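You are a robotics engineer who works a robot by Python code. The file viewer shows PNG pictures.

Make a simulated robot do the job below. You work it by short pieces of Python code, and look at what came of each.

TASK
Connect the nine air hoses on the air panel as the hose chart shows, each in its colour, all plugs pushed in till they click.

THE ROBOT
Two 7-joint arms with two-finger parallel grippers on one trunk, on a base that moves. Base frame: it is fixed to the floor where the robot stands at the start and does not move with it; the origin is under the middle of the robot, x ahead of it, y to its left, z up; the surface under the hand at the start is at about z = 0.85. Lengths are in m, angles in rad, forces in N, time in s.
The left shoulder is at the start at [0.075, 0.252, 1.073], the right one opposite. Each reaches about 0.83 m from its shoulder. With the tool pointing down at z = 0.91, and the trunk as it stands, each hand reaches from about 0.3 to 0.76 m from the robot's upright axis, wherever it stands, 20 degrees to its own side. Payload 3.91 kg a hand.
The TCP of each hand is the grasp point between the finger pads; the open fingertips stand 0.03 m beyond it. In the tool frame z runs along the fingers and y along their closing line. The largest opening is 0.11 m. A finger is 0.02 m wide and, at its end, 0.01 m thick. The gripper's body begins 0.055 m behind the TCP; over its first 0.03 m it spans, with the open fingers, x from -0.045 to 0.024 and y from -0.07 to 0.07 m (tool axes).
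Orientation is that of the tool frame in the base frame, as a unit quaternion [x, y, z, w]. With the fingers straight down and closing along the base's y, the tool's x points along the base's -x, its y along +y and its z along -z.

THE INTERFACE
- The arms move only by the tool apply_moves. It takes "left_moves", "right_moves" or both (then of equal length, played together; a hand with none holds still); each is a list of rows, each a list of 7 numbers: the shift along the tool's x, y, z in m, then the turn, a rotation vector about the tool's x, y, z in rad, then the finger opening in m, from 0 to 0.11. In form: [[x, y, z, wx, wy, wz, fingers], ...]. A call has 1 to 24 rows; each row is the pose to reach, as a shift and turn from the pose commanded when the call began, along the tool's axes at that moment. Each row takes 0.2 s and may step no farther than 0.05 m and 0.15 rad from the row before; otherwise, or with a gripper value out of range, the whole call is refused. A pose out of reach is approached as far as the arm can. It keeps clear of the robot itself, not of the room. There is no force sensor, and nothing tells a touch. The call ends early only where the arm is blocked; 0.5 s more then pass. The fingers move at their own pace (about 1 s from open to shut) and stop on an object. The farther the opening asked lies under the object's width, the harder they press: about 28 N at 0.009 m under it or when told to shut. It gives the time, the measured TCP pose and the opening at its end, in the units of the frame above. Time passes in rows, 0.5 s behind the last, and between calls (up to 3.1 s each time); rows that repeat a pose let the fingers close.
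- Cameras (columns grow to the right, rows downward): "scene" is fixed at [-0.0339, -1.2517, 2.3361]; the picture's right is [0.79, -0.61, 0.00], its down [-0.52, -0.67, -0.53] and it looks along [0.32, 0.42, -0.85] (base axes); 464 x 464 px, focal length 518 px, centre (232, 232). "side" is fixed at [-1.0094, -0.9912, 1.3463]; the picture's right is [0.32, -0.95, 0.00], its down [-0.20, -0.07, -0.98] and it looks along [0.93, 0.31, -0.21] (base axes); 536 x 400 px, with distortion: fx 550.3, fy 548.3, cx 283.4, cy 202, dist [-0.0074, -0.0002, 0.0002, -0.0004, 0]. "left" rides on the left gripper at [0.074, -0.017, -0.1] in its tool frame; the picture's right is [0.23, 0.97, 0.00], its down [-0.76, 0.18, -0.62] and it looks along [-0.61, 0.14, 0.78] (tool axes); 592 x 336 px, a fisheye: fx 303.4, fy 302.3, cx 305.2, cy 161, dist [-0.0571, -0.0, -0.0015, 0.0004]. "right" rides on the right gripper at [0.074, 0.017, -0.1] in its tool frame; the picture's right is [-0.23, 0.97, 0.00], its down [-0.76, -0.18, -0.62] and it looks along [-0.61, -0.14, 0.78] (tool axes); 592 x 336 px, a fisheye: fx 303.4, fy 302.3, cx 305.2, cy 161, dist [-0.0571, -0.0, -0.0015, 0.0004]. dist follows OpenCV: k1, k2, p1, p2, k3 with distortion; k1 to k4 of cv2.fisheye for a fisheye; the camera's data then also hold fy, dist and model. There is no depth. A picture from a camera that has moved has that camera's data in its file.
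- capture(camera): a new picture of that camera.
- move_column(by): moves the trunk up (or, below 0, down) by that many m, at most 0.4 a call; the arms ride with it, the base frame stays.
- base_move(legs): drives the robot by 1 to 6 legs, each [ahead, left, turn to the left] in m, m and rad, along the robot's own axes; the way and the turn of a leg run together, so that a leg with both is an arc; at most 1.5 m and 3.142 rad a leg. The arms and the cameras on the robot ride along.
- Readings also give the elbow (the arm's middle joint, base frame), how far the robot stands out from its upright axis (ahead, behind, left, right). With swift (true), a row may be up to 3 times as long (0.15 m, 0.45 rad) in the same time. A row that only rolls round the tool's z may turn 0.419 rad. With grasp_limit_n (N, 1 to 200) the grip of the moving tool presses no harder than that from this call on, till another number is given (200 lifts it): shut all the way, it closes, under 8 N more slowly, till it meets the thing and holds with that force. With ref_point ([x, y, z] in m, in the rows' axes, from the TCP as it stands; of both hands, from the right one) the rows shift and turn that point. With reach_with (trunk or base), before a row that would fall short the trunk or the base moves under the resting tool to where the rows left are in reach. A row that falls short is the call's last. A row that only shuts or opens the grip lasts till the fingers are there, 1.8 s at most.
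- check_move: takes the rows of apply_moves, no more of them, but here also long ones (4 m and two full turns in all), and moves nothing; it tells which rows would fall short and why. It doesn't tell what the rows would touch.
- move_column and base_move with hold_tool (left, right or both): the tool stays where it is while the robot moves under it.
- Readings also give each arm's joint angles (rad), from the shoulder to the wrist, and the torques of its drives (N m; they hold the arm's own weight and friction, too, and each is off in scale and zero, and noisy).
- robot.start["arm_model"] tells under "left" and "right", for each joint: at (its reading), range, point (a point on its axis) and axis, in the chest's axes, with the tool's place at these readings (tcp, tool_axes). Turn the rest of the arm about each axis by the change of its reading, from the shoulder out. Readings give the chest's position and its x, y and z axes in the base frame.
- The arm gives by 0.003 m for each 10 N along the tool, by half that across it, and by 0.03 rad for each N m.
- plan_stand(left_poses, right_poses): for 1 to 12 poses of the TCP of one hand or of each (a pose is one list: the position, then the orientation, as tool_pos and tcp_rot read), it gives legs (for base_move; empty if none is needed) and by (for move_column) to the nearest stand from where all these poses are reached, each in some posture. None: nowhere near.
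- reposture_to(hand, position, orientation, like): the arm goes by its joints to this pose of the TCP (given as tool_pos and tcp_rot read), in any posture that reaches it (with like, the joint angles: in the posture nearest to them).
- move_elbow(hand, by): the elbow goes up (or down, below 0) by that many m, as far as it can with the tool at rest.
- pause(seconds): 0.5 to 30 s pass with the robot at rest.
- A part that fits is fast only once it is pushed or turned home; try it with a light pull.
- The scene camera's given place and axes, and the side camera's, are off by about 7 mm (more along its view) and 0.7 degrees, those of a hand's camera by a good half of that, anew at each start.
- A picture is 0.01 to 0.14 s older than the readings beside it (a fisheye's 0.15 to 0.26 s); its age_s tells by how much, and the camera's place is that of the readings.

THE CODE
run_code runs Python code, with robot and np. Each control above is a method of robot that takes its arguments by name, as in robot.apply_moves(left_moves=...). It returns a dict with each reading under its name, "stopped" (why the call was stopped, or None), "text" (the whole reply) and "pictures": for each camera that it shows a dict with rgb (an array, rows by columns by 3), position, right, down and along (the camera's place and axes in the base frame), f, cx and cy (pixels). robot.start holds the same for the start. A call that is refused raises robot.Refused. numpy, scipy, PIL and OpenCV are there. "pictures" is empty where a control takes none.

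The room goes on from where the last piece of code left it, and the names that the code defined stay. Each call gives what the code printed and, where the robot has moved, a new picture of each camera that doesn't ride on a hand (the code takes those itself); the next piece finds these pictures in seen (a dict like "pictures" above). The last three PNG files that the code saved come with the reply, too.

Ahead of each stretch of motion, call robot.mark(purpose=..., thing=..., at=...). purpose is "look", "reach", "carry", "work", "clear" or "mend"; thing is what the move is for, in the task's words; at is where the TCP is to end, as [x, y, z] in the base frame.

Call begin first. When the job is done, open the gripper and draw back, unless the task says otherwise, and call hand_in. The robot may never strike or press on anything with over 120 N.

Request:
begin()

```text
The code runs in /workdir/runs/start0.
time: 0.0
left_tool_pos: [0.3602, -0.0681, 1.2453]
left_tcp_rot: [-0.001, 1.0, 0.0, 0.0]
left_width: 0.1099
left_joint angles: [2.806, -0.065, -1.234, 1.211, -0.969, 2.011, -1.606]
left_joint torques: [13.42, 4.78, 5.21, -3.85, 0.09, -0.04, 0.08]
left_elbow: [0.3273, 0.2002, 1.2878]
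right_tool_pos: [0.2959, -0.3151, 1.2447]
right_tcp_rot: [0.0, 1.0, -0.001, 0.0]
right_width: 0.1096
right_joint angles: [0.585, 2.246, 0.798, 1.869, -0.597, 1.95, -2.354]
right_joint torques: [5.95, 8.17, 4.58, -4.66, -0.18, 0.29, 0.13]
right_elbow: [0.0893, -0.4978, 1.3]
trunk travel left (down, up): [-0.336, 0.178]
robot x, y, heading: [-0.0039, -0.0001, -0.001]
stands out: [0.417, 0.309, 0.31, 0.579]
chest position: [0.0575, -0.002, 1.0833]
chest axes: [[0.8516, 0.0, -0.5241], [0.0, 1.0, 0.0], [0.5241, 0.0, 0.8516]]
at 0 s; pictures: scene, side
```

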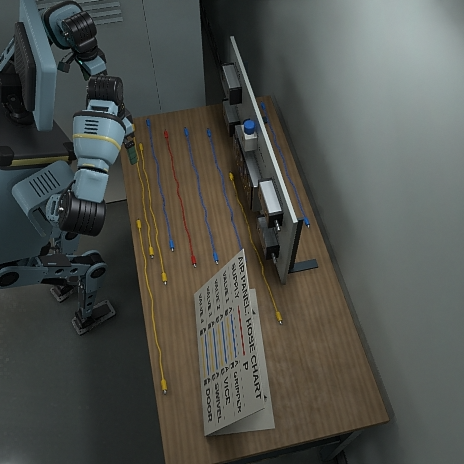

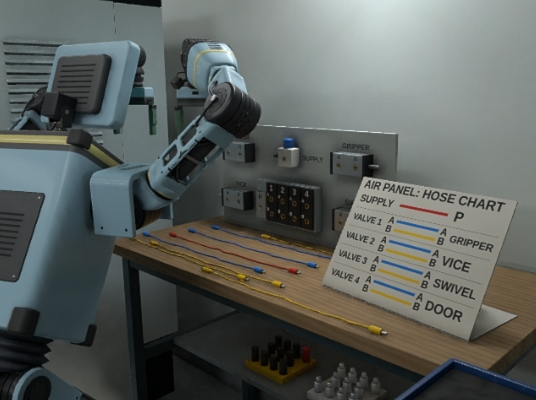

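```python
from PIL import Image
import cv2, json
print(robot.start.keys())
print(robot.start['arm_model'])
print(robot.start['text'])
P={}
for c in ['scene','side','left','right']:
    r=robot.capture(camera=c)
    p=r['pictures'][c]; P[c]=p
    print(c,{k:v for k,v in p.items() if k!='rgb'})
    Image.fromarray(p['rgb']).save(f'{c}0.png')
def up(im,box,s,name):
    x0,y0,x1,y1=box
    a=cv2.resize(im[y0:y1,x0:x1],None,fx=s,fy=s,interpolation=cv2.INTER_CUBIC)
    Image.fromarray(a).save(name)
up(P['left']['rgb'],(0,0,592,336),2,'l.png')
up(P['right']['rgb'],(0,0,592,336),2,'r.png')
up(P['side']['rgb'],(100,110,536,360),3,'s.png')
```

```text
dict_keys(['stopped', 'text', 'time', 'left_tool_pos', 'left_tcp_rot', 'left_width', 'left_joint angles', 'left_joint torques', 'left_elbow', 'right_tool_pos', 'right_tcp_rot', 'right_width', 'right_joint angles', 'right_joint torques', 'right_elbow', 'trunk travel left (down, up)', 'robot x, y, heading', 'stands out', 'chest position', 'chest axes', 'pictures', 'arm_model'])
{'left': {'at': [2.80631, -0.06493, -1.23342, 1.21056, -0.96848, 2.00992, -1.6057], 'range': [[-1.15192, 2.96706], [-0.40143, 2.56563], [-2.56563, 2.56563], [0.03491, 2.51327], [-2.86234, 2.86234], [-2.00713, 2.00713], [-3.00197, 3.00197]], 'point': [[0.02, 0.182, 0.0], [0.02, 0.252, 0.0], [0.0528, 0.2455, 0.0941], [0.1193, 0.2021, 0.3151], [0.1128, 0.1214, 0.3784], [0.0719, -0.0675, 0.4578], [0.1008, -0.0675, 0.4109]], 'axis': [[0.0, -1.0, 0.0], [-0.9443, 0.0, 0.329], [-0.3283, 0.065, -0.9423], [0.884, -0.3304, -0.3308], [0.1957, 0.9041, -0.3799], [0.8507, 0.0362, 0.5245], [-0.5249, 0.001, 0.8512]], 'slides': [False, False, False, False, False, False, False], 'tcp': [0.1716, -0.0677, 0.296], 'tool_axes': [[-0.8512, -0.0013, -0.5249], [-0.0006, 1.0, -0.0016], [0.5249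, -0.001, -0.8512]]}, 'right': {'at': [0.58434, 2.24659, 0.79692, 1.86977, -0.59673, 1.95023, -2.35532], 'range': [[-1.15192, 2.96706], [-0.40143, 2.56563], [-2.56563, 2.56563], [0.03491, 2.51327], [-2.86234, 2.86234], [-2.00713, 2.00713], [-3.00197, 3.00197]], 'point': [[0.02, -0.182, 0.0], [0.02, -0.252, 0.0], [-0.0144, -0.3299, 0.0521], [-0.0866, -0.4982, 0.1992], [-0.0582, -0.452, 0.2865], [0.018, -0.3147, 0.4243], [0.0468, -0.3147, 0.3774]], 'axis': [[0.0, -1.0, 0.0], [-0.8341, 0.0, -0.5516], [-0.345, -0.7802, 0.5217], [-0.8974, 0.4372, 0.0603], [0.3645, 0.6573, 0.6596], [-0.6025, 0.7066, -0.3711], [0.5244, 0.0, -0.8514]], 'slides': [False, False, False, False, False, False, False], 'tcp': [0.1176, -0.3147, 0.2625], 'tool_axes': [[-0.8514, 0.0002, -0.5244], [0.0001, 1.0, 0.0001], [0.5244, 0.0, -0.8514]]}}
time: 0.0
left_tool_pos: [0.3602, -0.0681, 1.2453]
left_tcp_rot: [-0.001, 1.0, 0.0, 0.0]
left_width: 0.1099
left_joint angles: [2.806, -0.065, -1.234, 1.211, -0.969, 2.011, -1.606]
left_joint torques: [13.42, 4.78, 5.21, -3.85, 0.09, -0.04, 0.08]
left_elbow: [0.3273, 0.2002, 1.2878]
right_tool_pos: [0.2959, -0.3151, 1.2447]
right_tcp_rot: [0.0, 1.0, -0.001, 0.0]
right_width: 0.1096
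right_joint angles: [0.585, 2.246, 0.798, 1.869, -0.597, 1.95, -2.354]
right_joint torques: [5.95, 8.17, 4.58, -4.66, -0.18, 0.29, 0.13]
right_elbow: [0.0893, -0.4978, 1.3]
trunk travel left (down, up): [-0.336, 0.178]
robot x, y, heading: [-0.0039, -0.0001, -0.001]
stands out: [0.417, 0.309, 0.31, 0.579]
chest position: [0.0575, -0.002, 1.0833]
chest axes: [[0.8516, 0.0, -0.5241], [0.0, 1.0, 0.0], [0.5241, 0.0, 0.8516]]
scene {'position': array([-0.0339, -1.2517,  2.3361]), 'right': array([ 0.7935, -0.6086,  0.    ]), 'down': array([-0.5171, -0.6742, -0.5273]), 'along': array([ 0.3209,  0.4184, -0.8497]), 'f': 517.8, 'cx': 232.0, 'cy': 232.0, 'age_s': 0.077}
side {'position': array([-1.0094, -0.9912,  1.3463]), 'right': array([ 0.321 , -0.9471,  0.    ]), 'down': array([-0.1977, -0.067 , -0.978 ]), 'along': array([ 0.9262,  0.3139, -0.2088]), 'f': 550.3, 'cx': 283.4, 'cy': 202.0, 'fy': 548.3, 'dist': array([-0.0074, -0.0002,  0.0002, -0.0004,  0.    ]), 'model': 'radial', 'age_s': 0.076}
left {'position': array([ 0.2876, -0.0843,  1.3445]), 'right': array([-2.280e-01,  9.736e-01, -3.000e-04]), 'down': array([0.7605, 0.1783, 0.6243]), 'along': array([ 0.6079,  0.1422, -0.7812]), 'f': 303.4, 'cx': 305.2, 'cy': 161.0, 'fy': 302.3, 'dist': array([-0.0571, -0.    , -0.0015,  0.0004]), 'model': 'fisheye', 'age_s': 0.211}
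right {'position': array([ 0.223 , -0.2981,  1.3451]), 'right': array([0.2284, 0.9736, 0.0013]), 'down': array([ 0.7611, -0.1793,  0.6234]), 'along': array([ 0.6072, -0.1414, -0.7819]), 'f': 303.4, 'cx': 305.2, 'cy': 161.0, 'fy': 302.3, 'dist': array([-0.0571, -0.    , -0.0015,  0.0004]), 'model': 'fisheye', 'age_s': 0.232}
at 0 s; pictures: l.png, r.png, s.png
```

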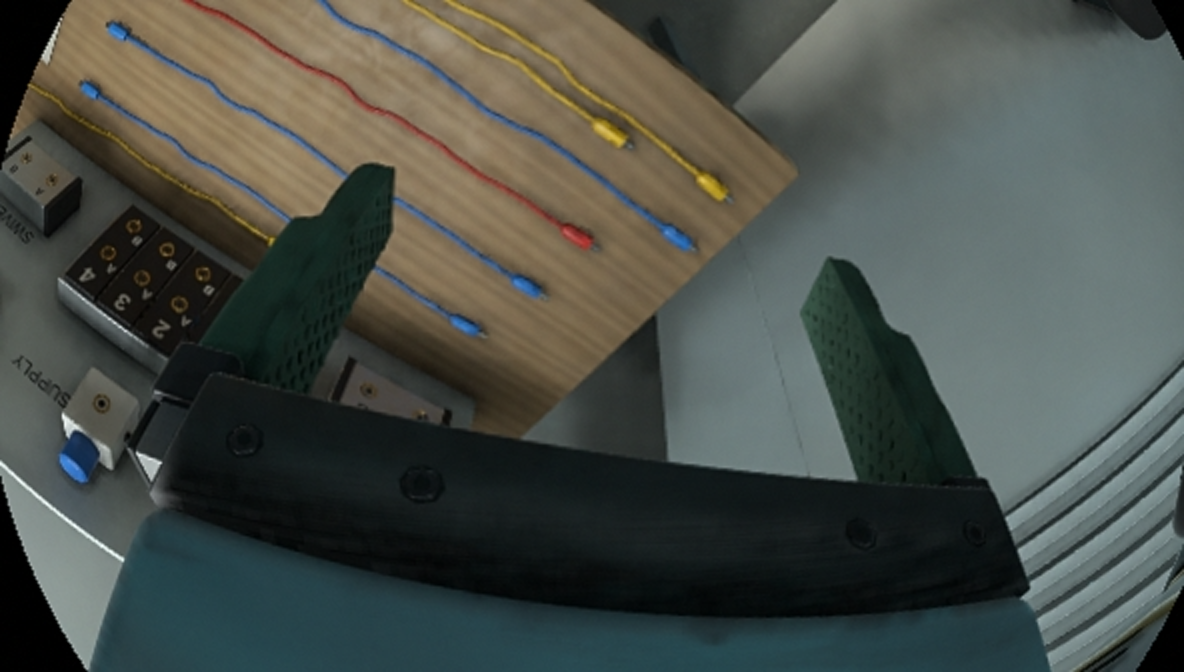

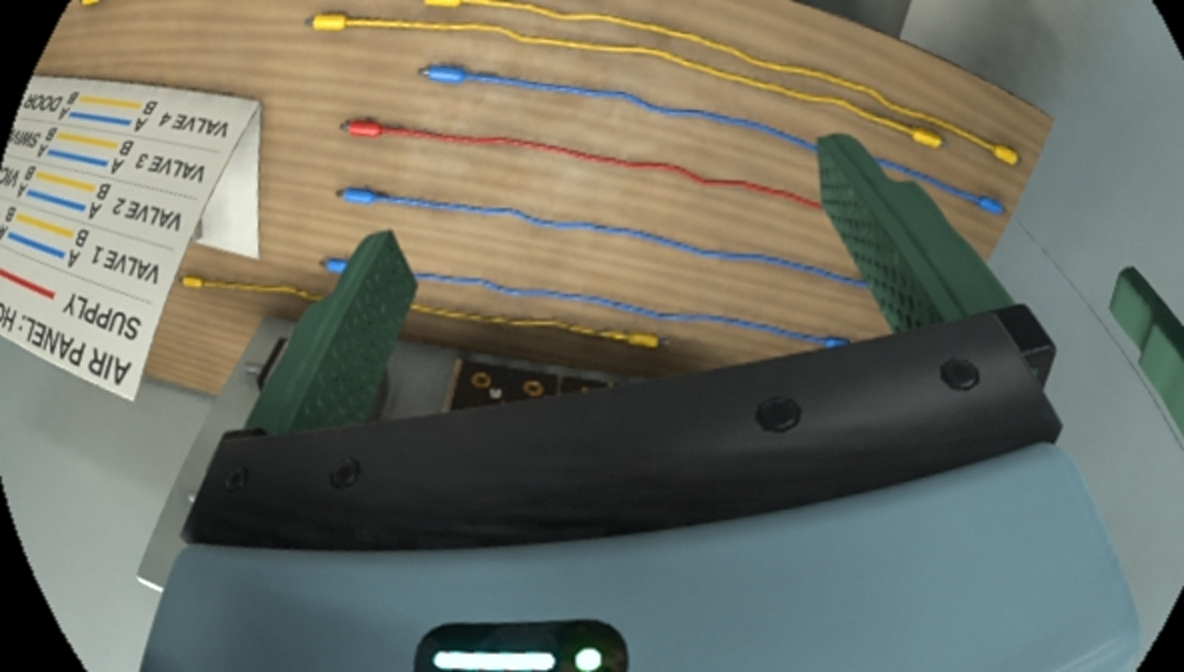

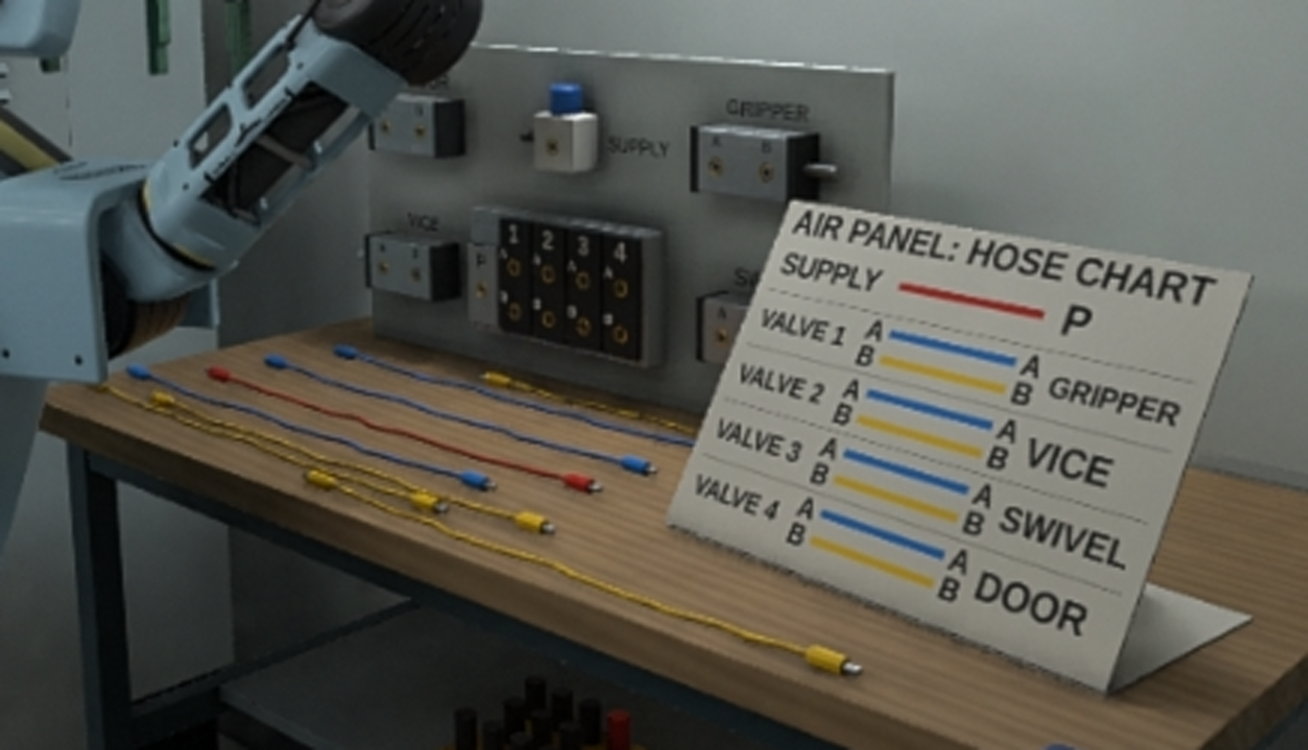

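```python
up(P['scene']['rgb'],(110,20,400,464),3,'a.png')
up(P['scene']['rgb'],(200,20,330,300),5,'b.png')
up(P['side']['rgb'],(210,120,410,260),6,'c.png')
```

```text
at 0 s; pictures: a.png, b.png, c.png
```

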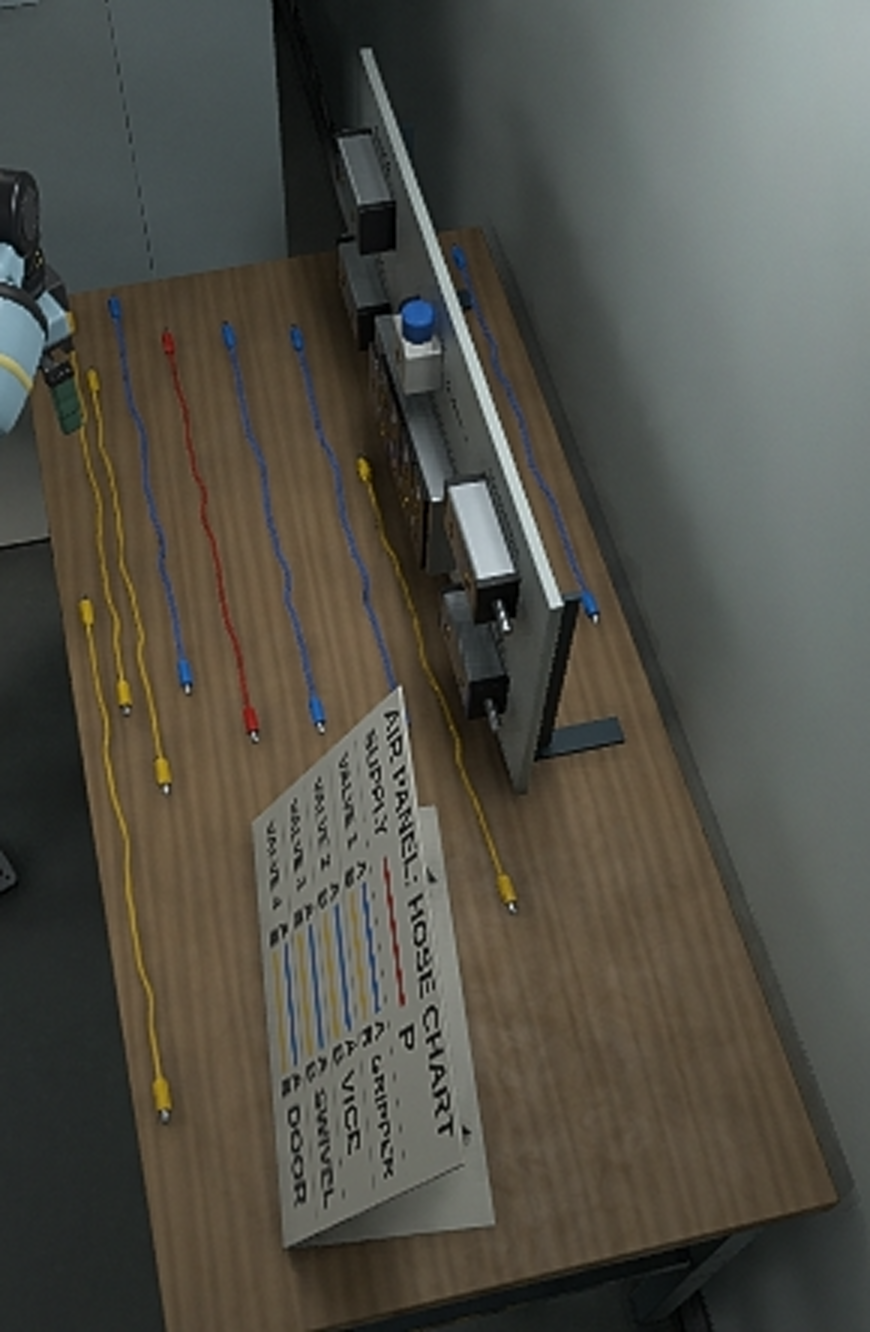

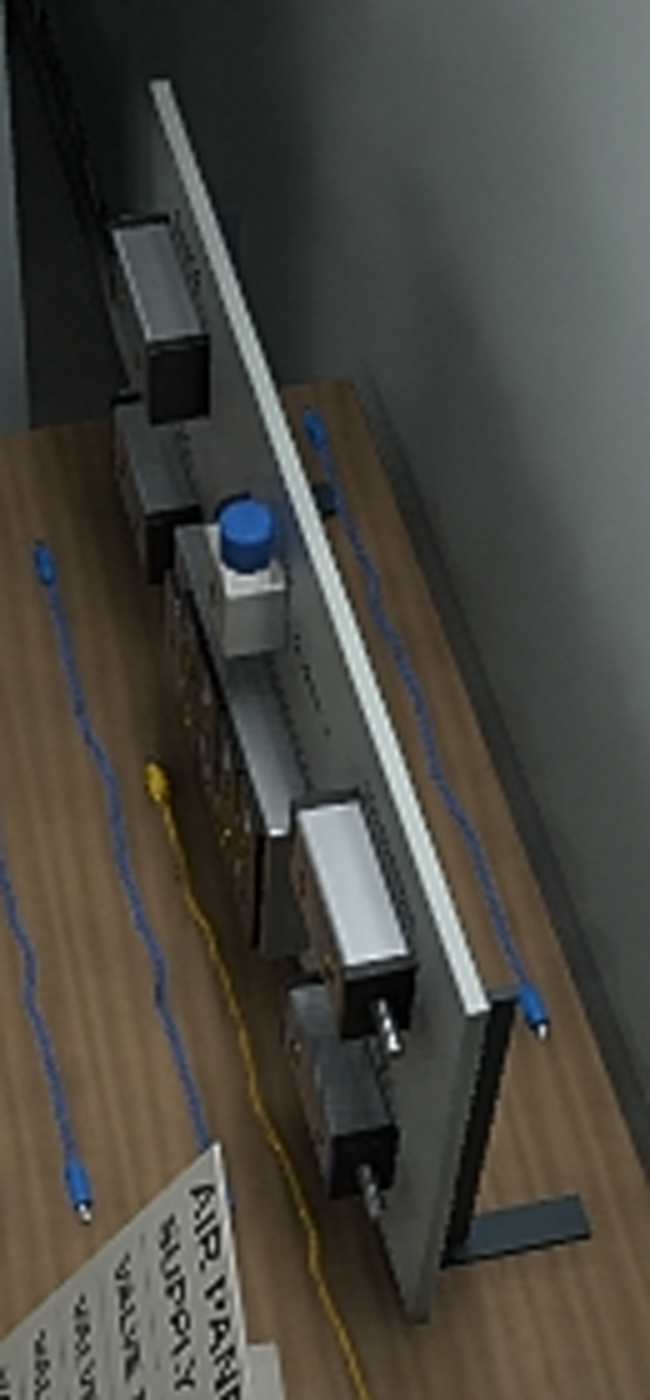

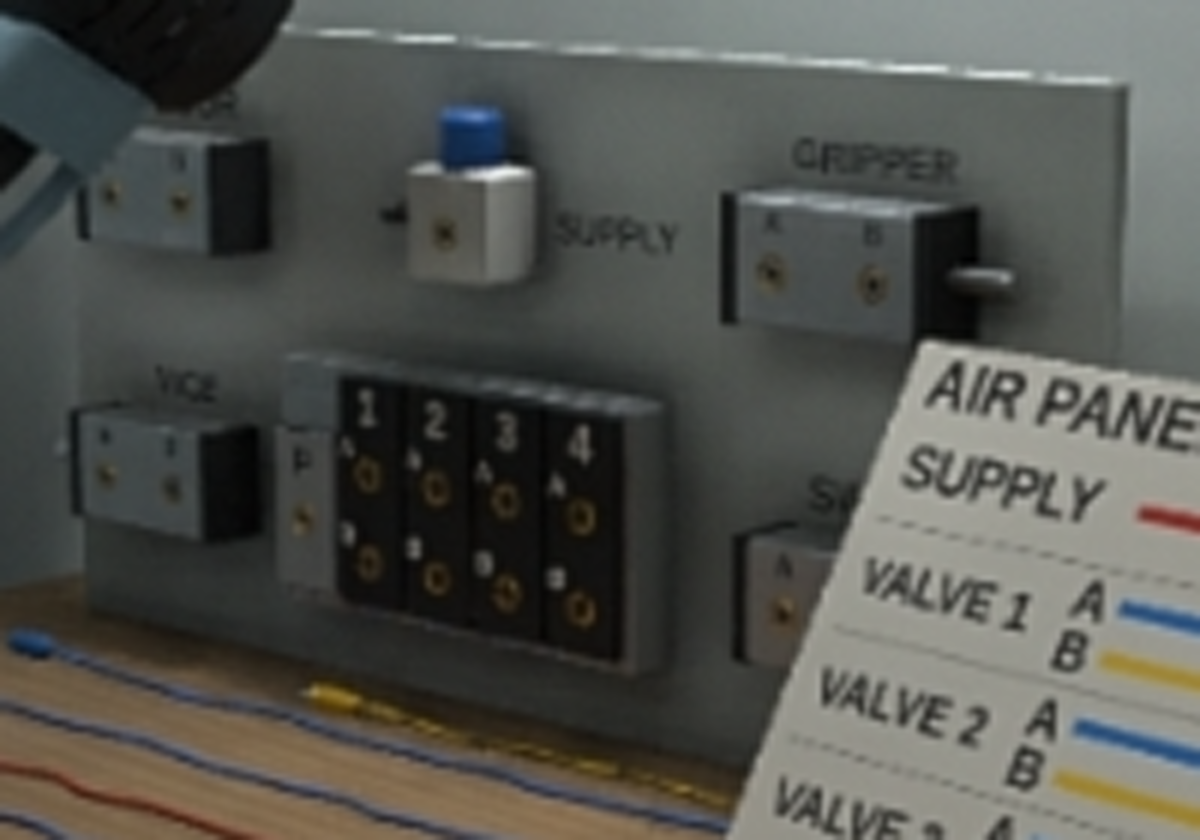

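```python
from scipy.spatial.transform import Rotation as Rot
from scipy.optimize import least_squares
np.set_printoptions(precision=4,suppress=True,linewidth=160)
def camR(p): return np.array([p['right'],p['down'],p['along']]).T
def ray(p,u,v):
    fx=p['f'];fy=p.get('fy',fx)
    x=(u-p['cx'])/fx;y=(v-p['cy'])/fy
    m=p.get('model')
    if m=='fisheye':
        k=p['dist'];rd=np.hypot(x,y);t=rd
        for i in range(20):
            t=rd/(1+k[0]*t**2+k[1]*t**4+k[2]*t**6+k[3]*t**8)
        d=np.array([x/rd*np.sin(t),y/rd*np.sin(t),np.cos(t)])
    elif m=='radial':
        K=np.array([[fx,0,p['cx']],[0,fy,p['cy']],[0,0,1]])
        q=cv2.undistortPoints(np.array([[[u,v]]],float),K,np.array(p['dist']))[0,0]
        d=np.array([q[0],q[1],1])
    else: d=np.array([x,y,1])
    d=camR(p)@d
    return np.array(p['position']),d/np.linalg.norm(d)
def proj(p,X):
    X=np.atleast_2d(X)
    c=(X-np.array(p['position']))@camR(p)
    fx=p['f'];fy=p.get('fy',fx);m=p.get('model')
    if m=='fisheye':
        k=p['dist'];r=np.hypot(c[:,0],c[:,1])+1e-12;t=np.arctan2(r,c[:,2])
        rd=t*(1+k[0]*t**2+k[1]*t**4+k[2]*t**6+k[3]*t**8)
        x=c[:,0]/r*rd;y=c[:,1]/r*rd
    else:
        x=c[:,0]/c[:,2];y=c[:,1]/c[:,2]
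        if m=='radial':
            k=p['dist'];r2=x*x+y*y;s=1+k[0]*r2+k[1]*r2**2
            x,y=x*s+2*k[2]*x*y+k[3]*(r2+2*x*x),y*s+k[2]*(r2+2*y*y)+2*k[3]*x*y
    return np.stack([x*fx+p['cx'],y*fy+p['cy']],1)
def onz(p,u,v,z):
    o,d=ray(p,u,v);return o+d*(z-o[2])/d[2]
def tri(obs):
    A=np.zeros((3,3));b=np.zeros(3);rs=[]
    for p,u,v in obs:
        o,d=ray(p,u,v);M=np.eye(3)-np.outer(d,d);A+=M;b+=M@o;rs.append((o,M))
    X=np.linalg.solve(A,b)
    return X,[round(float(np.linalg.norm(M@(X-o))),4) for o,M in rs]
def un(u,v,x0,y0,s): return (x0+(u+.5)/s-.5,y0+(v+.5)/s-.5)
sc=lambda u,v:(P['scene'],)+un(u,v,110,20,3)
sd=lambda u,v:(P['side'],)+un(u,v,100,110,3)
sd6=lambda u,v:(P['side'],)+un(u,v,210,120,6)
lf=lambda u,v:(P['left'],)+un(u,v,0,0,2)
rt=lambda u,v:(P['right'],)+un(u,v,0,0,2)
pl={'y1R':[sc(162,1095),sd(825,658)],
'y1L':[sc(87,612),sd(320,479),rt(88,0)][:2],
'y2R':[sc(124,694),sd(424,500),rt(442,0)],
'y2L':[lf(712,186),rt(1005,154)],
'y3R':[sc(164,773),sd(530,521),rt(329,22)],
'y3L':[sc(94,381),sd(163,400),lf(610,133),rt(927,137)],
'b1R':[sc(184,674),sd(475,480),rt(446,74)],
'b1L':[sc(114,309),sd(139,372),lf(677,237),rt(990,205)],
'rR':[sc(251,721),sd(578,482),rt(365,128)],
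'rL':[sc(168,343),sd(218,374),lf(577,236)],
'b2R':[sc(317,712),sd(635,464),rt(358,195),lf(119,32)],
'b2L':[sc(228,337),sd(274,362),lf(527,286)],
'b3R':[rt(338,266),lf(91,91)],
'b3L':[sc(297,338),sd(345,352),lf(465,324),rt(832,343)],
'y4L':[sc(364,470),sd(496,379),rt(644,341)],
'y4R':[sc(507,890),rt(192,283)],
}
for k,o in pl.items(): print(k,*tri(o))
print('b4',onz(*sc(458,257),0.858),onz(*sc(589,605),0.858))
print('panel TR',tri([sc(554,606),sd(889,70)]))
print('panel BR',onz(*sc(517,793),0.85))
print('panel TL',tri([sc(362,49),sc(362,49)][:1]+[(P['side'],223,121)]))
print('supply knob',tri([sc(418,312),sd(566,86),lf(72,465)]))
print('chart corners',tri([sc(400,686),sd(791,200),rt(135,400)]),tri([sc(252,822),sd(667,525),rt(260,100)]),tri([sc(285,1247),sd(1109,692)]),tri([sc(467,1163),sd(1253,275)]))
for n,q in {'tFL':lf(799,174)}.items(): print(n,onz(*q,0.85))
print('table',[onz(*sc(*q),0.85) for q in [(483,228),(838,1203),(165,1325),(40,440)]])
for n,o in {'S':[sd6(444,232),lf(101,403)],'4A':[sd6(581,516),lf(108,253)],'4B':[sd6(581,609),lf(134,227),rt(481,380)],'3A':[sd6(506,499),lf(142,278)],'3B':[sd6(507,593),lf(167,250),rt(533,388)],'2A':[sd6(436,487),lf(179,304)],'2B':[sd6(436,578),lf(203,274)],'swA':[sd6(783,609),lf(53,180)],'vB':[sd6(172,488),lf(368,390)]}.items(): print(n,*tri(o))
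```

```text
y1R [ 0.0602 -0.8194  0.8504] [0.0105, 0.0105]
y1L [ 0.2967 -0.3122  0.8494] [0.0113, 0.0113]
y2R [ 0.2559 -0.4376  0.8613] [0.017, 0.0114, 0.0106]
y2L [0.491  0.06   0.8482] [0.0059, 0.0059]
y3R [ 0.237  -0.5418  0.8601] [0.0164, 0.0112, 0.011]
y3L [ 0.4687 -0.0402  0.8541] [0.022, 0.0121, 0.0034, 0.0137]
b1R [ 0.3218 -0.4569  0.8594] [0.0184, 0.0125, 0.0116]
b1L [0.5564 0.0461 0.8538] [0.0216, 0.012, 0.0041, 0.0129]
rR [ 0.3458 -0.548   0.8586] [0.018, 0.0116, 0.0121]
rL [ 0.5825 -0.0438  0.8556] [0.019, 0.0119, 0.0091]
b2R [ 0.4073 -0.5832  0.8586] [0.0195, 0.0115, 0.0122, 0.0023]
b2L [ 0.6489 -0.0808  0.8559] [0.0182, 0.0111, 0.0086]
b3R [ 0.4786 -0.6625  0.8358] [0.0041, 0.0041]
b3L [ 0.7092 -0.1422  0.8547] [0.0259, 0.0093, 0.004, 0.0155]
y4L [ 0.6527 -0.3539  0.8547] [0.0202, 0.0098, 0.0135]
y4R [ 0.436  -0.8555  0.8681] [0.013, 0.013]
b4 [ 0.979  -0.1285  0.858 ] [ 0.7501 -0.6432  0.858 ]
panel TR (array([ 0.5326, -0.7864,  1.2201]), [0.0107, 0.0107])
panel BR [ 0.5351 -0.7711  0.85  ]
panel TL (array([ 0.8434, -0.1164,  1.2246]), [0.0147, 0.0147])
supply knob (array([ 0.662 , -0.4331,  1.1853]), [0.0179, 0.0101, 0.0101])
chart corners (array([ 0.4072, -0.7235,  1.114 ]), [0.016, 0.0093, 0.0118]) (array([ 0.2784, -0.6462,  0.8546]), [0.0193, 0.0145, 0.0118]) (array([ 0.0714, -1.0039,  0.8491]), [0.0135, 0.0135]) (array([ 0.1989, -1.0825,  1.1123]), [0.0104, 0.0104])
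tFL [0.4621 0.1341 0.85  ]
table [array([ 1.0455, -0.1009,  0.85  ]), array([ 0.4983, -1.2685,  0.85  ]), array([-0.0494, -0.9788,  0.85  ]), array([ 0.3827, -0.0519,  0.85  ])]
S [ 0.6424 -0.4323  1.1176] [0.0006, 0.0006]
4A [ 0.6025 -0.5204  0.976 ] [0.0007, 0.0007]
4B [ 0.5997 -0.5194  0.924 ] [0.004, 0.0033, 0.0066]
3A [ 0.6243 -0.4723  0.977 ] [0.0011, 0.0011]
3B [ 0.6215 -0.4717  0.924 ] [0.004, 0.0033, 0.0067]
2A [ 0.647  -0.4255  0.9763] [0.0006, 0.0006]
2B [ 0.6474 -0.4253  0.9252] [0.0007, 0.0007]
swA [ 0.5448 -0.6405  0.9474] [0.0029, 0.0029]
vB [ 0.7404 -0.2294  0.9438] [0.0005, 0.0005]
at 0 s; pictures: none, as the robot has not moved
```

```python
import os
print(os.cpu_count())
obs={k:list(v) for k,v in pl.items()}
obs.update({'S':[sd6(444,232),lf(101,403)],'4A':[sd6(581,516),lf(108,253)],'4B':[sd6(581,609),lf(134,227),rt(481,380)],'3A':[sd6(506,499),lf(142,278)],'3B':[sd6(507,593),lf(167,250),rt(533,388)],'2A':[sd6(436,487),lf(179,304)],'2B':[sd6(436,578),lf(203,274)],'vB':[sd6(172,488),lf(368,390)],
'pTR':[sc(554,606),sd(889,70)],'cTL':[sc(400,686),sd(791,200),rt(135,400)],'cBL':[sc(252,822),sd(667,525),rt(260,100)],'cBR':[sc(285,1247),sd(1109,692)],'cTR':[sc(467,1163),sd(1253,275)],'tFL':[lf(799,174),rt(1053,118)],
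'cbase':[sc(437,807),rt(258,258)]})
names=['scene','side','left','right']
def adj(p,d):
    q=dict(p);R=Rot.from_rotvec(d[3:]).as_matrix()@camR(p)
    q['position']=np.array(p['position'])+d[:3];q['right'],q['down'],q['along']=R.T
    return q
keys=list(obs)
X0=np.array([tri(obs[k])[0] for k in keys])
def cn(p): return [n for n in names if P[n] is p][0]
def res(x):
    C={n:adj(P[n],x[6*i:6*i+6]) for i,n in enumerate(names)}
    X=x[24:].reshape(-1,3);r=[]
    for j,k in enumerate(keys):
        for p,u,v in obs[k]: r+=list((proj(C[cn(p)],X[j])[0]-[u,v])/0.6)
        if k in pl: r.append((X[j,2]-0.859)/0.004)
    for i,n in enumerate(names):
        s=1 if i<2 else .55
        r+=list(x[6*i:6*i+3]/(0.006*s))+list(x[6*i+3:6*i+6]/(0.009*s))
    return np.array(r)
s=least_squares(res,np.r_[np.zeros(24),X0.ravel()],loss='soft_l1')
print(s.x[:24].reshape(4,6),np.sqrt(np.mean(s.fun**2)))
C0={n:adj(P[n],s.x[6*i:6*i+6]) for i,n in enumerate(names)}
FIX={'scene':s.x[:6].copy(),'side':s.x[6:12].copy()}
XX=dict(zip(keys,s.x[24:].reshape(-1,3)))
d=XX['vB']-XX['4B'];print('yaw',np.degrees(np.arctan2(-d[0],d[1])))
pTL=onz(C0['scene'],*sc(362,49)[1:],XX['pTR'][2]);d=pTL-XX['pTR'];yaw=np.arctan2(-d[0],d[1]);print(np.degrees(yaw))
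RW=Rot.from_euler('z',yaw).as_matrix()
for k in keys: print(k,XX[k]@RW)
print('pTL',pTL@RW)
for n,q,z in [('b4L',(458,257),.859),('b4R',(589,605),.859),('tBL',(483,228),.85),('tBR',(838,1203),.85),('tF',(165,1325),.85),('footR',(622,742),.853),('footR2',(540,758),.853),('footL',(470,292),.853),('cb2',(495,1223),.85)]:
    print(n,onz(C0['scene'],*sc(*q)[1:],z)@RW)
up(P['scene']['rgb'],(0,0,240,360),3,'a.png')
up(P['scene']['rgb'],(220,20,330,160),7,'b.png')
```

```text
2
[[-0.0023 -0.0027 -0.0011 -0.0075  0.0117 -0.0024]
 [ 0.0044  0.0006 -0.0009  0.0079  0.0001  0.0035]
 [-0.0041 -0.0008  0.001  -0.0038  0.0038  0.0011]
 [ 0.0028  0.0015  0.0029 -0.0025 -0.0047 -0.0032]] 0.4771013055098473
yaw -24.505931884536608
-24.702851843093907
y1R [ 0.382  -0.7327  0.8585]
y1L [ 0.385  -0.1831  0.859 ]
y2R [ 0.4117 -0.297   0.8598]
y2L [0.4195 0.2518 0.8595]
y3R [ 0.4373 -0.3997  0.8587]
y3L [0.4369 0.1503 0.8579]
b1R [ 0.4791 -0.2865  0.8583]
b1L [0.4797 0.2623 0.8595]
rR [ 0.5384 -0.3594  0.8579]
rL [0.5365 0.1891 0.8589]
b2R [ 0.6091 -0.3658  0.8587]
b2L [0.6119 0.1834 0.8591]
b3R [ 0.6979 -0.3925  0.8573]
b3L [0.6948 0.1572 0.8589]
y4L [ 0.7323 -0.0585  0.8591]
y4R [ 0.7546 -0.6088  0.859 ]
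S [ 0.7534 -0.1248  1.1226]
4A [ 0.7537 -0.2205  0.9824]
4B [ 0.7539 -0.2198  0.9324]
3A [ 0.7528 -0.1684  0.9836]
3B [ 0.7533 -0.1681  0.9328]
2A [ 0.7534 -0.1171  0.9832]
2B [ 0.7533 -0.1168  0.933 ]
vB [0.7528 0.0958 0.9531]
pTR [ 0.7982 -0.5044  1.2189]
cTL [ 0.6673 -0.4929  1.1131]
cBL [ 0.5182 -0.4777  0.8531]
cBR [ 0.4693 -0.8932  0.8555]
cTR [ 0.6199 -0.9088  1.1125]
tFL [0.359  0.3121 0.8453]
cbase [ 0.7088 -0.5008  0.8507]
pTL [0.7982 0.2304 1.2189]
b4L [0.9279 0.2494 0.859 ]
b4R [ 0.9356 -0.3018  0.859 ]
tBL [0.9761 0.3014 0.85  ]
tBR [ 0.9689 -0.967   0.85  ]
tF [ 0.3529 -0.9307  0.85  ]
footR [ 0.9206 -0.4722  0.853 ]
footR2 [ 0.8299 -0.4708  0.853 ]
footL [0.929 0.192 0.853]
cb2 [ 0.6589 -0.9135  0.85  ]
at 0 s; pictures: a.png, b.png
```

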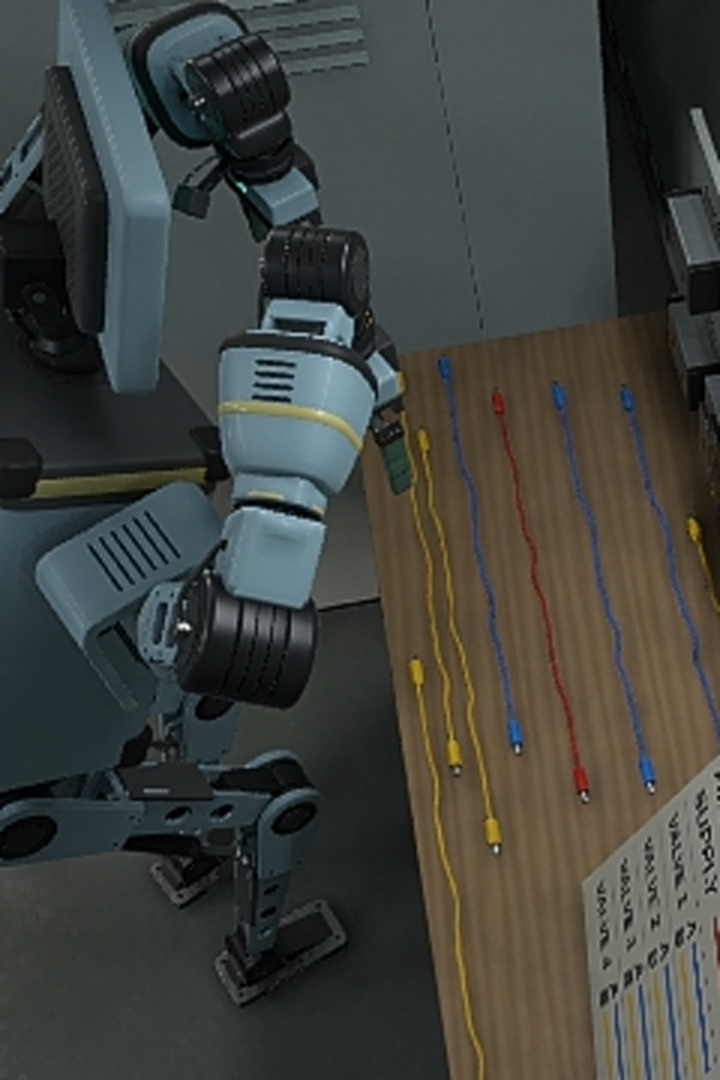

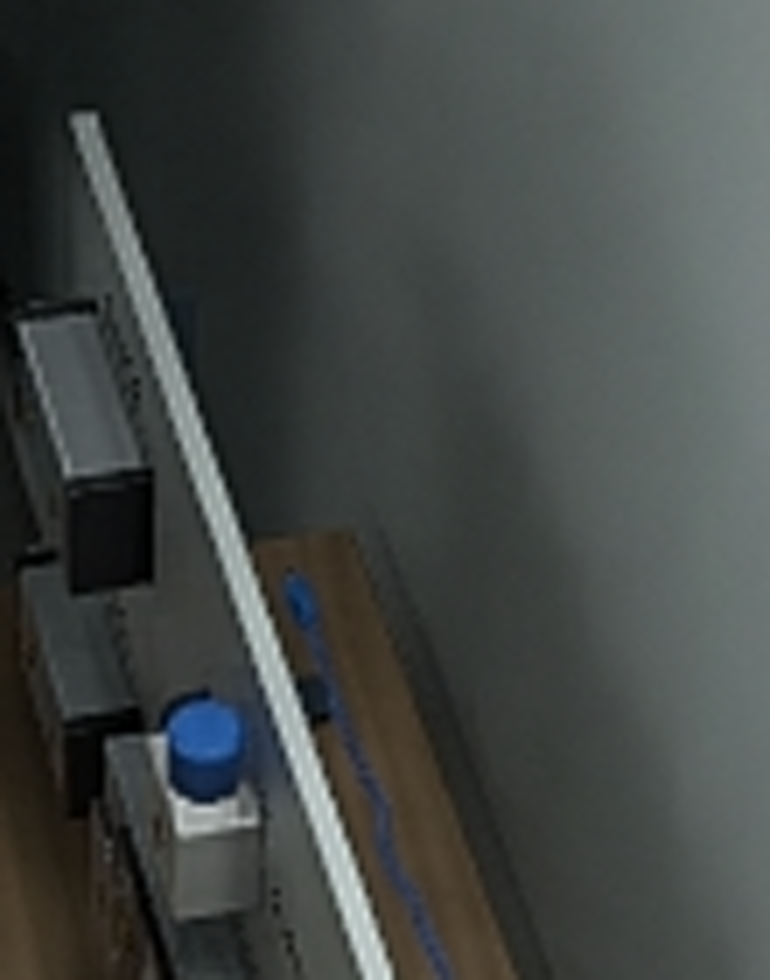

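```python
for n,q,z in [('wall',un(385,540,220,20,7),0.0),('wall2',un(845,1200,110,20,3),0),('locker',un(330,607,0,0,3),0),('toeR',un(347,935,0,0,3),0.02),('knee',un(318,800,0,0,3),0.45)]:
    print(n,onz(C0['scene'],*q,z),onz(C0['scene'],*q,z)@RW)
AM=robot.start['arm_model']
def skew(a): return np.array([[0,-a[2],a[1]],[a[2],0,-a[0]],[-a[1],a[0],0]])
class Arm:
    def __init__(s,m):
        s.at=np.array(m['at']);s.rng=np.array(m['range']);s.pt=np.array(m['point']);s.ax=np.array(m['axis']);s.ax/=np.linalg.norm(s.ax,axis=1)[:,None]
        s.tcp=np.array(m['tcp']);s.R=Rot.from_matrix(np.array(m['tool_axes']).T).as_matrix()
        s.K=[skew(a) for a in s.ax];s.K2=[k@k for k in s.K]
    def fk(s,q):
        R=np.eye(3);t=np.zeros(3);pts=[];axs=[]
        for i in range(7):
            pts.append(R@s.pt[i]+t);axs.append(R@s.ax[i])
            a=q[i]-s.at[i];Ri=np.eye(3)+np.sin(a)*s.K[i]+(1-np.cos(a))*s.K2[i]
            t=t+R@(s.pt[i]-Ri@s.pt[i]);R=R@Ri
        return R@s.tcp+t,R@s.R,np.array(pts),np.array(axs)
    def ik(s,p,R,q0,it=60,marg=0.02):
        q=np.array(q0,float)
        for k in range(it):
            pp,RR,pts,axs=s.fk(q)
            e=np.r_[p-pp,0.2*Rot.from_matrix(R@RR.T).as_rotvec()]
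            if np.linalg.norm(e)<2e-4: break
            J=np.vstack([np.cross(axs,pp-pts).T,0.2*axs.T])
            for rep in range(2):
                dq=J.T@np.linalg.solve(J@J.T+4e-4*np.eye(6),e)
                bad=((q<=s.rng[:,0]+marg+1e-6)&(dq<0))|((q>=s.rng[:,1]-marg-1e-6)&(dq>0))
                if not bad.any(): break
                J=J.copy();J[:,bad]=0
            m=np.abs(dq).max()
            if m>0.4: dq*=0.4/m
            q=np.clip(q+dq,s.rng[:,0]+marg,s.rng[:,1]-marg)
        return q,np.linalg.norm(e)
ARM={h:Arm(AM[h]) for h in ['left','right']}
st=robot.start
CA=np.array(st['chest axes']).T;CP=np.array(st['chest position'])
for h in ARM:
    p,R,pts,_=ARM[h].fk(st[h+'_joint angles']);print(h,CA@p+CP,st[h+'_tool_pos']);print(pts@CA.T+CP)
    print(np.linalg.norm(pts[3]-pts[1]),np.linalg.norm(pts[5]-pts[3]),np.linalg.norm(p-pts[5]))
    print(ARM[h].fk(np.zeros(7))[:2])
# tool orientation in panel frame: plug direction yaw psi (0=into panel, +90=left), pitch th, roll ph about plug axis
def Rt(psi,th=30,ph=0):
    R0=np.array([[-1,0,0],[0,1,0],[0,0,-1.]])
    return Rot.from_euler('z',psi,degrees=True).as_matrix()@Rot.from_euler('x',ph,degrees=True).as_matrix()@Rot.from_euler('y',-th,degrees=True).as_matrix()@R0
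print(Rt(0))
```

```text
wall [1.6265 0.4851 0.    ] [1.2749 1.1205 0.    ]
wall2 [ 0.7803 -1.3033  0.    ] [ 1.2536 -0.858   0.    ]
locker [0.4028 0.4279 0.    ] [0.1872 0.557  0.    ]
toeR [ 0.0952 -0.1517  0.02  ] [ 0.1499 -0.098   0.02  ]
knee [ 0.1416 -0.1624  0.45  ] [ 0.1965 -0.0884  0.45  ]
left [ 0.3589 -0.0695  1.2451] [0.3602, -0.0681, 1.2453]
[[ 0.0745  0.18    1.0728]
 [ 0.0745  0.25    1.0728]
 [ 0.1518  0.2435  1.1357]
 [ 0.3243  0.2001  1.289 ]
 [ 0.352   0.1193  1.3463]
 [ 0.3588 -0.0696  1.4352]
 [ 0.3588 -0.0695  1.3801]]
0.33412349599139324 0.3086976019336359 0.19005096685423564
(array([ 0.02  ,  0.2518, -0.8301]), array([[-1.    , -0.0001,  0.    ],
       [-0.0001,  1.    , -0.0002],
       [-0.    , -0.0002, -1.    ]]))
right [ 0.2952 -0.3167  1.2457] [0.2959, -0.3151, 1.2447]
[[ 0.0745 -0.184   1.0728]
 [ 0.0745 -0.254   1.0728]
 [ 0.0725 -0.3319  1.1352]
 [ 0.088  -0.5003  1.2982]
 [ 0.1578 -0.4542  1.3578]
 [ 0.2947 -0.3169  1.4357]
 [ 0.2948 -0.3169  1.3806]]
0.33415361333319316 0.30868012711225346 0.18999842104607947
(array([ 0.0201, -0.2521, -0.83  ]), array([[-1.    ,  0.0001, -0.    ],
       [ 0.0001,  1.    ,  0.    ],
       [ 0.    ,  0.    , -1.    ]]))
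[[-0.866  0.     0.5  ]
 [ 0.     1.     0.   ]
 [-0.5    0.    -0.866]]
at 0 s; pictures: none, as the robot has not moved
```

```python
rng_=np.random.default_rng(0)
def sols(h,p,R,ub,vb,dz=0,n=14,hd=0):
    Rb=Rot.from_euler('z',hd,degrees=True).as_matrix()
    cp=np.array([ub,vb,0])+Rb@np.array([0.0614,0,1.0833+dz]);ca=Rb@CA
    A=ARM[h];out=[]
    for i in range(n):
        q0=A.rng[:,0]+(A.rng[:,1]-A.rng[:,0])*rng_.uniform(.15,.85,7)
        q,e=A.ik(ca.T@(p-cp),ca.T@R,q0,it=50)
        if e<1e-3:
            pts=A.fk(q)[2]@ca.T+cp
            out.append((np.min(np.minimum(q-A.rng[:,0],A.rng[:,1]-q)),q,pts[3]))
    return sorted(out,key=lambda t:-t[0])
def tcp_for(pp,R): return np.array(pp)-R@np.array([0,0,0.0265])
tg={'L pick b2L':('left',(0.612,0.18,.859),90),'L pick y2L':('left',(0.42,0.25,.859),90),'R pick y2L':('right',(0.42,0.25,.859),90),'R pick b2L':('right',(0.612,0.18,.859),90),'R pick b2R':('right',(0.61,-0.36,.859),-90),'R pick y3R':('right',(0.437,-0.39,.859),-90),'L pick y3R':('left',(0.437,-0.39,.859),-90),'L y1L':('left',(0.385,-0.19,.859),90),
'R swB':('right',(0.73,-0.425,.953),0),'L swB':('left',(0.73,-0.425,.953),0),'R grB':('right',(0.73,-0.425,1.123),0),'L doorA':('left',(0.73,0.16,1.123),0),'L viceA':('left',(0.73,0.16,.953),0),'L 3B':('left',(0.73,-0.168,.933),0),'R 3B':('right',(0.73,-0.168,.933),0),'R 1B':('right',(0.73,-0.065,.933),0),'L 4B':('left',(0.73,-0.22,.933),0)}
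for k,(h,pp,psi) in tg.items():
    R=Rt(psi);s_=sols(h,tcp_for(pp,R),R,0.11,-0.125,0.0)
    print(k,len(s_))
    for m,q,el in s_[:2]: print('    ',round(m,2),q.round(2),el.round(3))
```

```text
L pick b2L 5
     0.11 [-0.7   2.45  1.08  1.87  1.5  -1.7   2.69] [0.453 0.318 1.144]
     0.05 [-1.01  2.38  1.48  1.87  1.31 -1.96  2.65] [0.451 0.334 1.073]
L pick y2L 0
R pick y2L 0
R pick b2L 0
R pick b2R 0
R pick y3R 4
     0.04 [ 2.31  0.75 -1.87  2.47 -1.55  1.88  0.14] [ 0.448 -0.583  1.112]
     0.04 [ 2.2   0.77 -1.76  2.47 -1.57  1.96  0.14] [ 0.448 -0.587  1.088]
L pick y3R 9
     0.16 [ 1.97 -0.24 -1.53  1.65  1.26 -1.16  0.33] [0.501 0.019 1.025]
     0.16 [ 1.95 -0.24 -1.52  1.65  1.25 -1.17  0.33] [0.5   0.019 1.02 ]
L y1L 2
     0.06 [ 2.21 -0.34 -1.7   1.7  -1.27  1.87  0.47] [ 0.491 -0.013  1.097]
     0.04 [ 2.11 -0.33 -1.64  1.69 -1.35  1.97  0.5 ] [ 0.493 -0.01   1.068]
R swB 6
     0.56 [ 2.07  0.96 -1.3   1.82  1.21 -1.45  0.84] [ 0.404 -0.632  1.07 ]
     0.39 [-0.72  2.18  1.39  1.82  1.34 -1.25  0.9 ] [ 0.394 -0.634  1.13 ]
L swB 0
R grB 9
     0.3 [ 2.41  0.82 -1.26  1.57  1.41 -1.71  0.71] [ 0.423 -0.601  1.152]
     0.26 [-0.37  2.31  1.35  1.56 -1.48  1.44 -2.42] [ 0.388 -0.603  1.217]
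L doorA 8
     0.38 [ 2.52  0.81 -1.42  1.57  1.48 -1.63  0.75] [0.418 0.348 1.174]
     0.14 [-0.1   2.43  0.93  1.57  1.89 -1.22  0.7 ] [0.364 0.327 1.274]
L viceA 9
     0.62 [ 2.21  0.94 -1.48  1.82  1.25 -1.38  0.9 ] [0.408 0.378 1.094]
     0.45 [ 1.94  0.89 -1.12  1.82 -2.01  1.55 -2.31] [0.417 0.369 1.043]
L 3B 9
     0.34 [ 2.03  0.05 -1.3   1.41  0.92 -1.67  1.24] [0.522 0.115 1.049]
     0.28 [ 1.96  0.03 -1.21  1.41 -2.3   1.72 -1.95] [0.519 0.109 1.031]
R 3B 6
     0.46 [ 2.14  0.32 -1.46  1.63 -2.05  1.54 -1.86] [ 0.513 -0.455  1.084]
     0.4 [ 2.08  0.31 -1.37  1.63  1.04 -1.6   1.25] [ 0.514 -0.452  1.065]
R 1B 6
     0.24 [ 1.91 -0.04 -1.13  1.36  0.74 -1.76  1.14] [ 0.515 -0.335  1.016]
     0.21 [ 1.86 -0.07 -1.07  1.36  0.66 -1.8   1.1 ] [ 0.511 -0.328  1.002]
L 4B 6
     0.27 [ 1.97 -0.13 -1.19  1.23 -2.37  1.71 -1.97] [0.512 0.055 1.033]
     0.04 [ 1.65 -0.36 -0.69  1.23  0.12 -1.89  0.79] [ 0.47  -0.008  0.955]
at 0 s; pictures: none, as the robot has not moved
```

```python
CA0=CA.copy()
def scan(ub,vb,dz,pitch,tg,n=16):
    global CA
    CA=Rot.from_euler('y',pitch,degrees=True).as_matrix()
    for k,(h,pp,psi) in tg.items():
        R=Rt(*np.atleast_1d(psi));s_=sols(h,tcp_for(pp,R),R,ub,vb,dz,n=n)
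        a=[x for x in s_ if x[1][5]>0][:1]+[x for x in s_ if x[1][5]<0][:1]
        print(k,len(s_),*[f'| {m:.2f} {q.round(1)} {el.round(2)}' for m,q,el in a])
    CA=CA0
scan(0.09,-0.125,0.16,15,tg)
```

```text
L pick b2L 14 | 0.46 [ 1.8  0.6 -2.1  1.6 -1.9  1.5 -0.4] [0.46 0.29 1.21] | 0.13 [ 0.6 -0.2  0.1  1.6 -0.8 -1.9  1.3] [0.32 0.05 0.95]
L pick y2L 14 | 0.20 [ 1.3  1.1 -1.7  2.3 -2.3  1.8 -0.3] [0.32 0.41 1.15] | 0.09 [ 0.1 -0.3  0.2  2.3 -0.8 -1.8  0.9] [0.16 0.03 0.92]
R pick y2L 0
R pick b2L 0
R pick b2R 8 | 0.46 [ 1.8  0.4 -2.1  1.6 -1.8  1.6 -0.3] [ 0.48 -0.49  1.2 ] | 0.26 [ 1.6  0.5 -1.8  1.6  1.1 -1.7  2.7] [ 0.47 -0.5   1.15]
R pick y3R 11 | 0.06 [ 1.3  0.7 -1.7  2.2 -2.2  1.9 -0. ] [ 0.4  -0.58  1.11] | 0.04 [ 0.1 -0.4 -0.1  2.2 -1.  -1.9  1.2] [ 0.15 -0.26  0.93]
L pick y3R 9 | 0.05 [ 0.9 -0.3 -1.3  1.4 -2.5  1.3  3. ] [0.37 0.01 0.99] | 0.16 [ 1.  -0.2 -1.3  1.4  0.7 -1.3 -0.1] [0.38 0.02 1.  ]
L y1L 4 | 0.08 [ 1.5 -0.3 -1.9  1.5 -1.7  1.9  0.3] [ 0.45 -0.01  1.12] | 0.03 [ 1.4 -0.3 -1.8  1.5  1.3 -2.  -2.8] [0.44 0.   1.09]
R swB 13 | 0.51 [ 1.1  0.8 -0.9  1.7 -2.3  1.4 -2.4] [ 0.37 -0.6   1.1 ] | 0.80 [ 1.4  0.9 -1.2  1.7  0.9 -1.2  0.8] [ 0.38 -0.62  1.15]
L swB 0
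R grB 14 | 0.60 [ 1.9  0.9 -1.4  1.7 -1.9  1.4 -2.3] [ 0.39 -0.62  1.25] | 0.46 [ 1.6  0.9 -1.1  1.7  1.1 -1.5  0.8] [ 0.4  -0.62  1.21]
L doorA 12 | 0.75 [ 2.2  0.9 -1.8  1.7 -1.8  1.2 -2.2] [0.39 0.37 1.31] | 0.58 [ 1.8  0.9 -1.4  1.7  1.2 -1.4  0.8] [0.4  0.37 1.25]
L viceA 14 | 0.49 [ 1.1  0.8 -0.9  1.7 -2.4  1.4 -2.4] [0.38 0.34 1.09] | 0.79 [ 1.6  0.9 -1.6  1.7  1.  -1.1  1. ] [0.4  0.37 1.19]
L 3B 9 | 0.32 [ 1.4  0.  -1.3  1.3 -2.5  1.5 -2. ] [0.48 0.1  1.11] | 0.44 [ 1.6  0.  -1.6  1.3  0.8 -1.3  1.3] [0.49 0.11 1.15]
R 3B 12 | 0.49 [ 1.5  0.3 -1.5  1.5 -2.4  1.4 -1.9] [ 0.48 -0.44  1.14] | 0.67 [ 1.8  0.3 -1.8  1.5  1.  -1.2  1.4] [ 0.5  -0.44  1.21]
R 1B 10 | 0.07 [ 1.  -0.3 -0.6  1.2 -0.2 -1.6  0.6] [ 0.4  -0.25  1.02]
L 4B 10 | 0.27 [ 1.5 -0.1 -1.5  1.1 -2.4  1.3 -1.9] [0.48 0.06 1.15] | 0.18 [ 1.9 -0.2 -2.1  1.1  1.3 -1.   1.5] [0.49 0.03 1.25]
at 0 s; pictures: none, as the robot has not moved
```

```python
def show(r):
    for k in r:
        if k not in('pictures','text','arm_model'): print(k,r[k])
robot.mark(purpose='reach',thing='air hoses on the bench',at=[0.36,-0.068,1.245])
r=robot.move_column(by=0.16,hold_tool='both');show(r)
```

```text
stopped None
time 3.1
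left_tool_pos [0.3598, -0.0679, 1.2436]
left_tcp_rot [-0.001, 1.0, 0.0, -0.001]
left_width 0.1099
left_joint angles [2.236, 0.04, -1.515, 1.524, -1.11, 1.658, -1.623]
left_joint torques [16.16, 2.95, 7.52, -3.17, 0.11, 0.1, 0.1]
left_elbow [0.3183, 0.2372, 1.3949]
right_tool_pos [0.2958, -0.3152, 1.2448]
right_tcp_rot [0.0, 1.0, -0.001, -0.001]
right_width 0.1096
right_joint angles [0.087, 2.152, 0.536, 2.208, -0.885, 1.508, -2.332]
right_joint torques [8.78, 8.25, 6.25, -3.9, -0.26, 0.37, 0.15]
right_elbow [0.0686, -0.5201, 1.4329]
trunk travel left (down, up) [-0.496, 0.018]
robot x, y, heading [-0.0039, -0.0001, -0.001]
stands out [0.413, 0.28, 0.312, 0.602]
chest position [-0.0013, 0.0012, 1.2474]
chest axes [[0.9793, 0.0, -0.2023], [0.0, 1.0, 0.0], [0.2023, 0.0, 0.9793]]
at 3 s; pictures: scene, side
```

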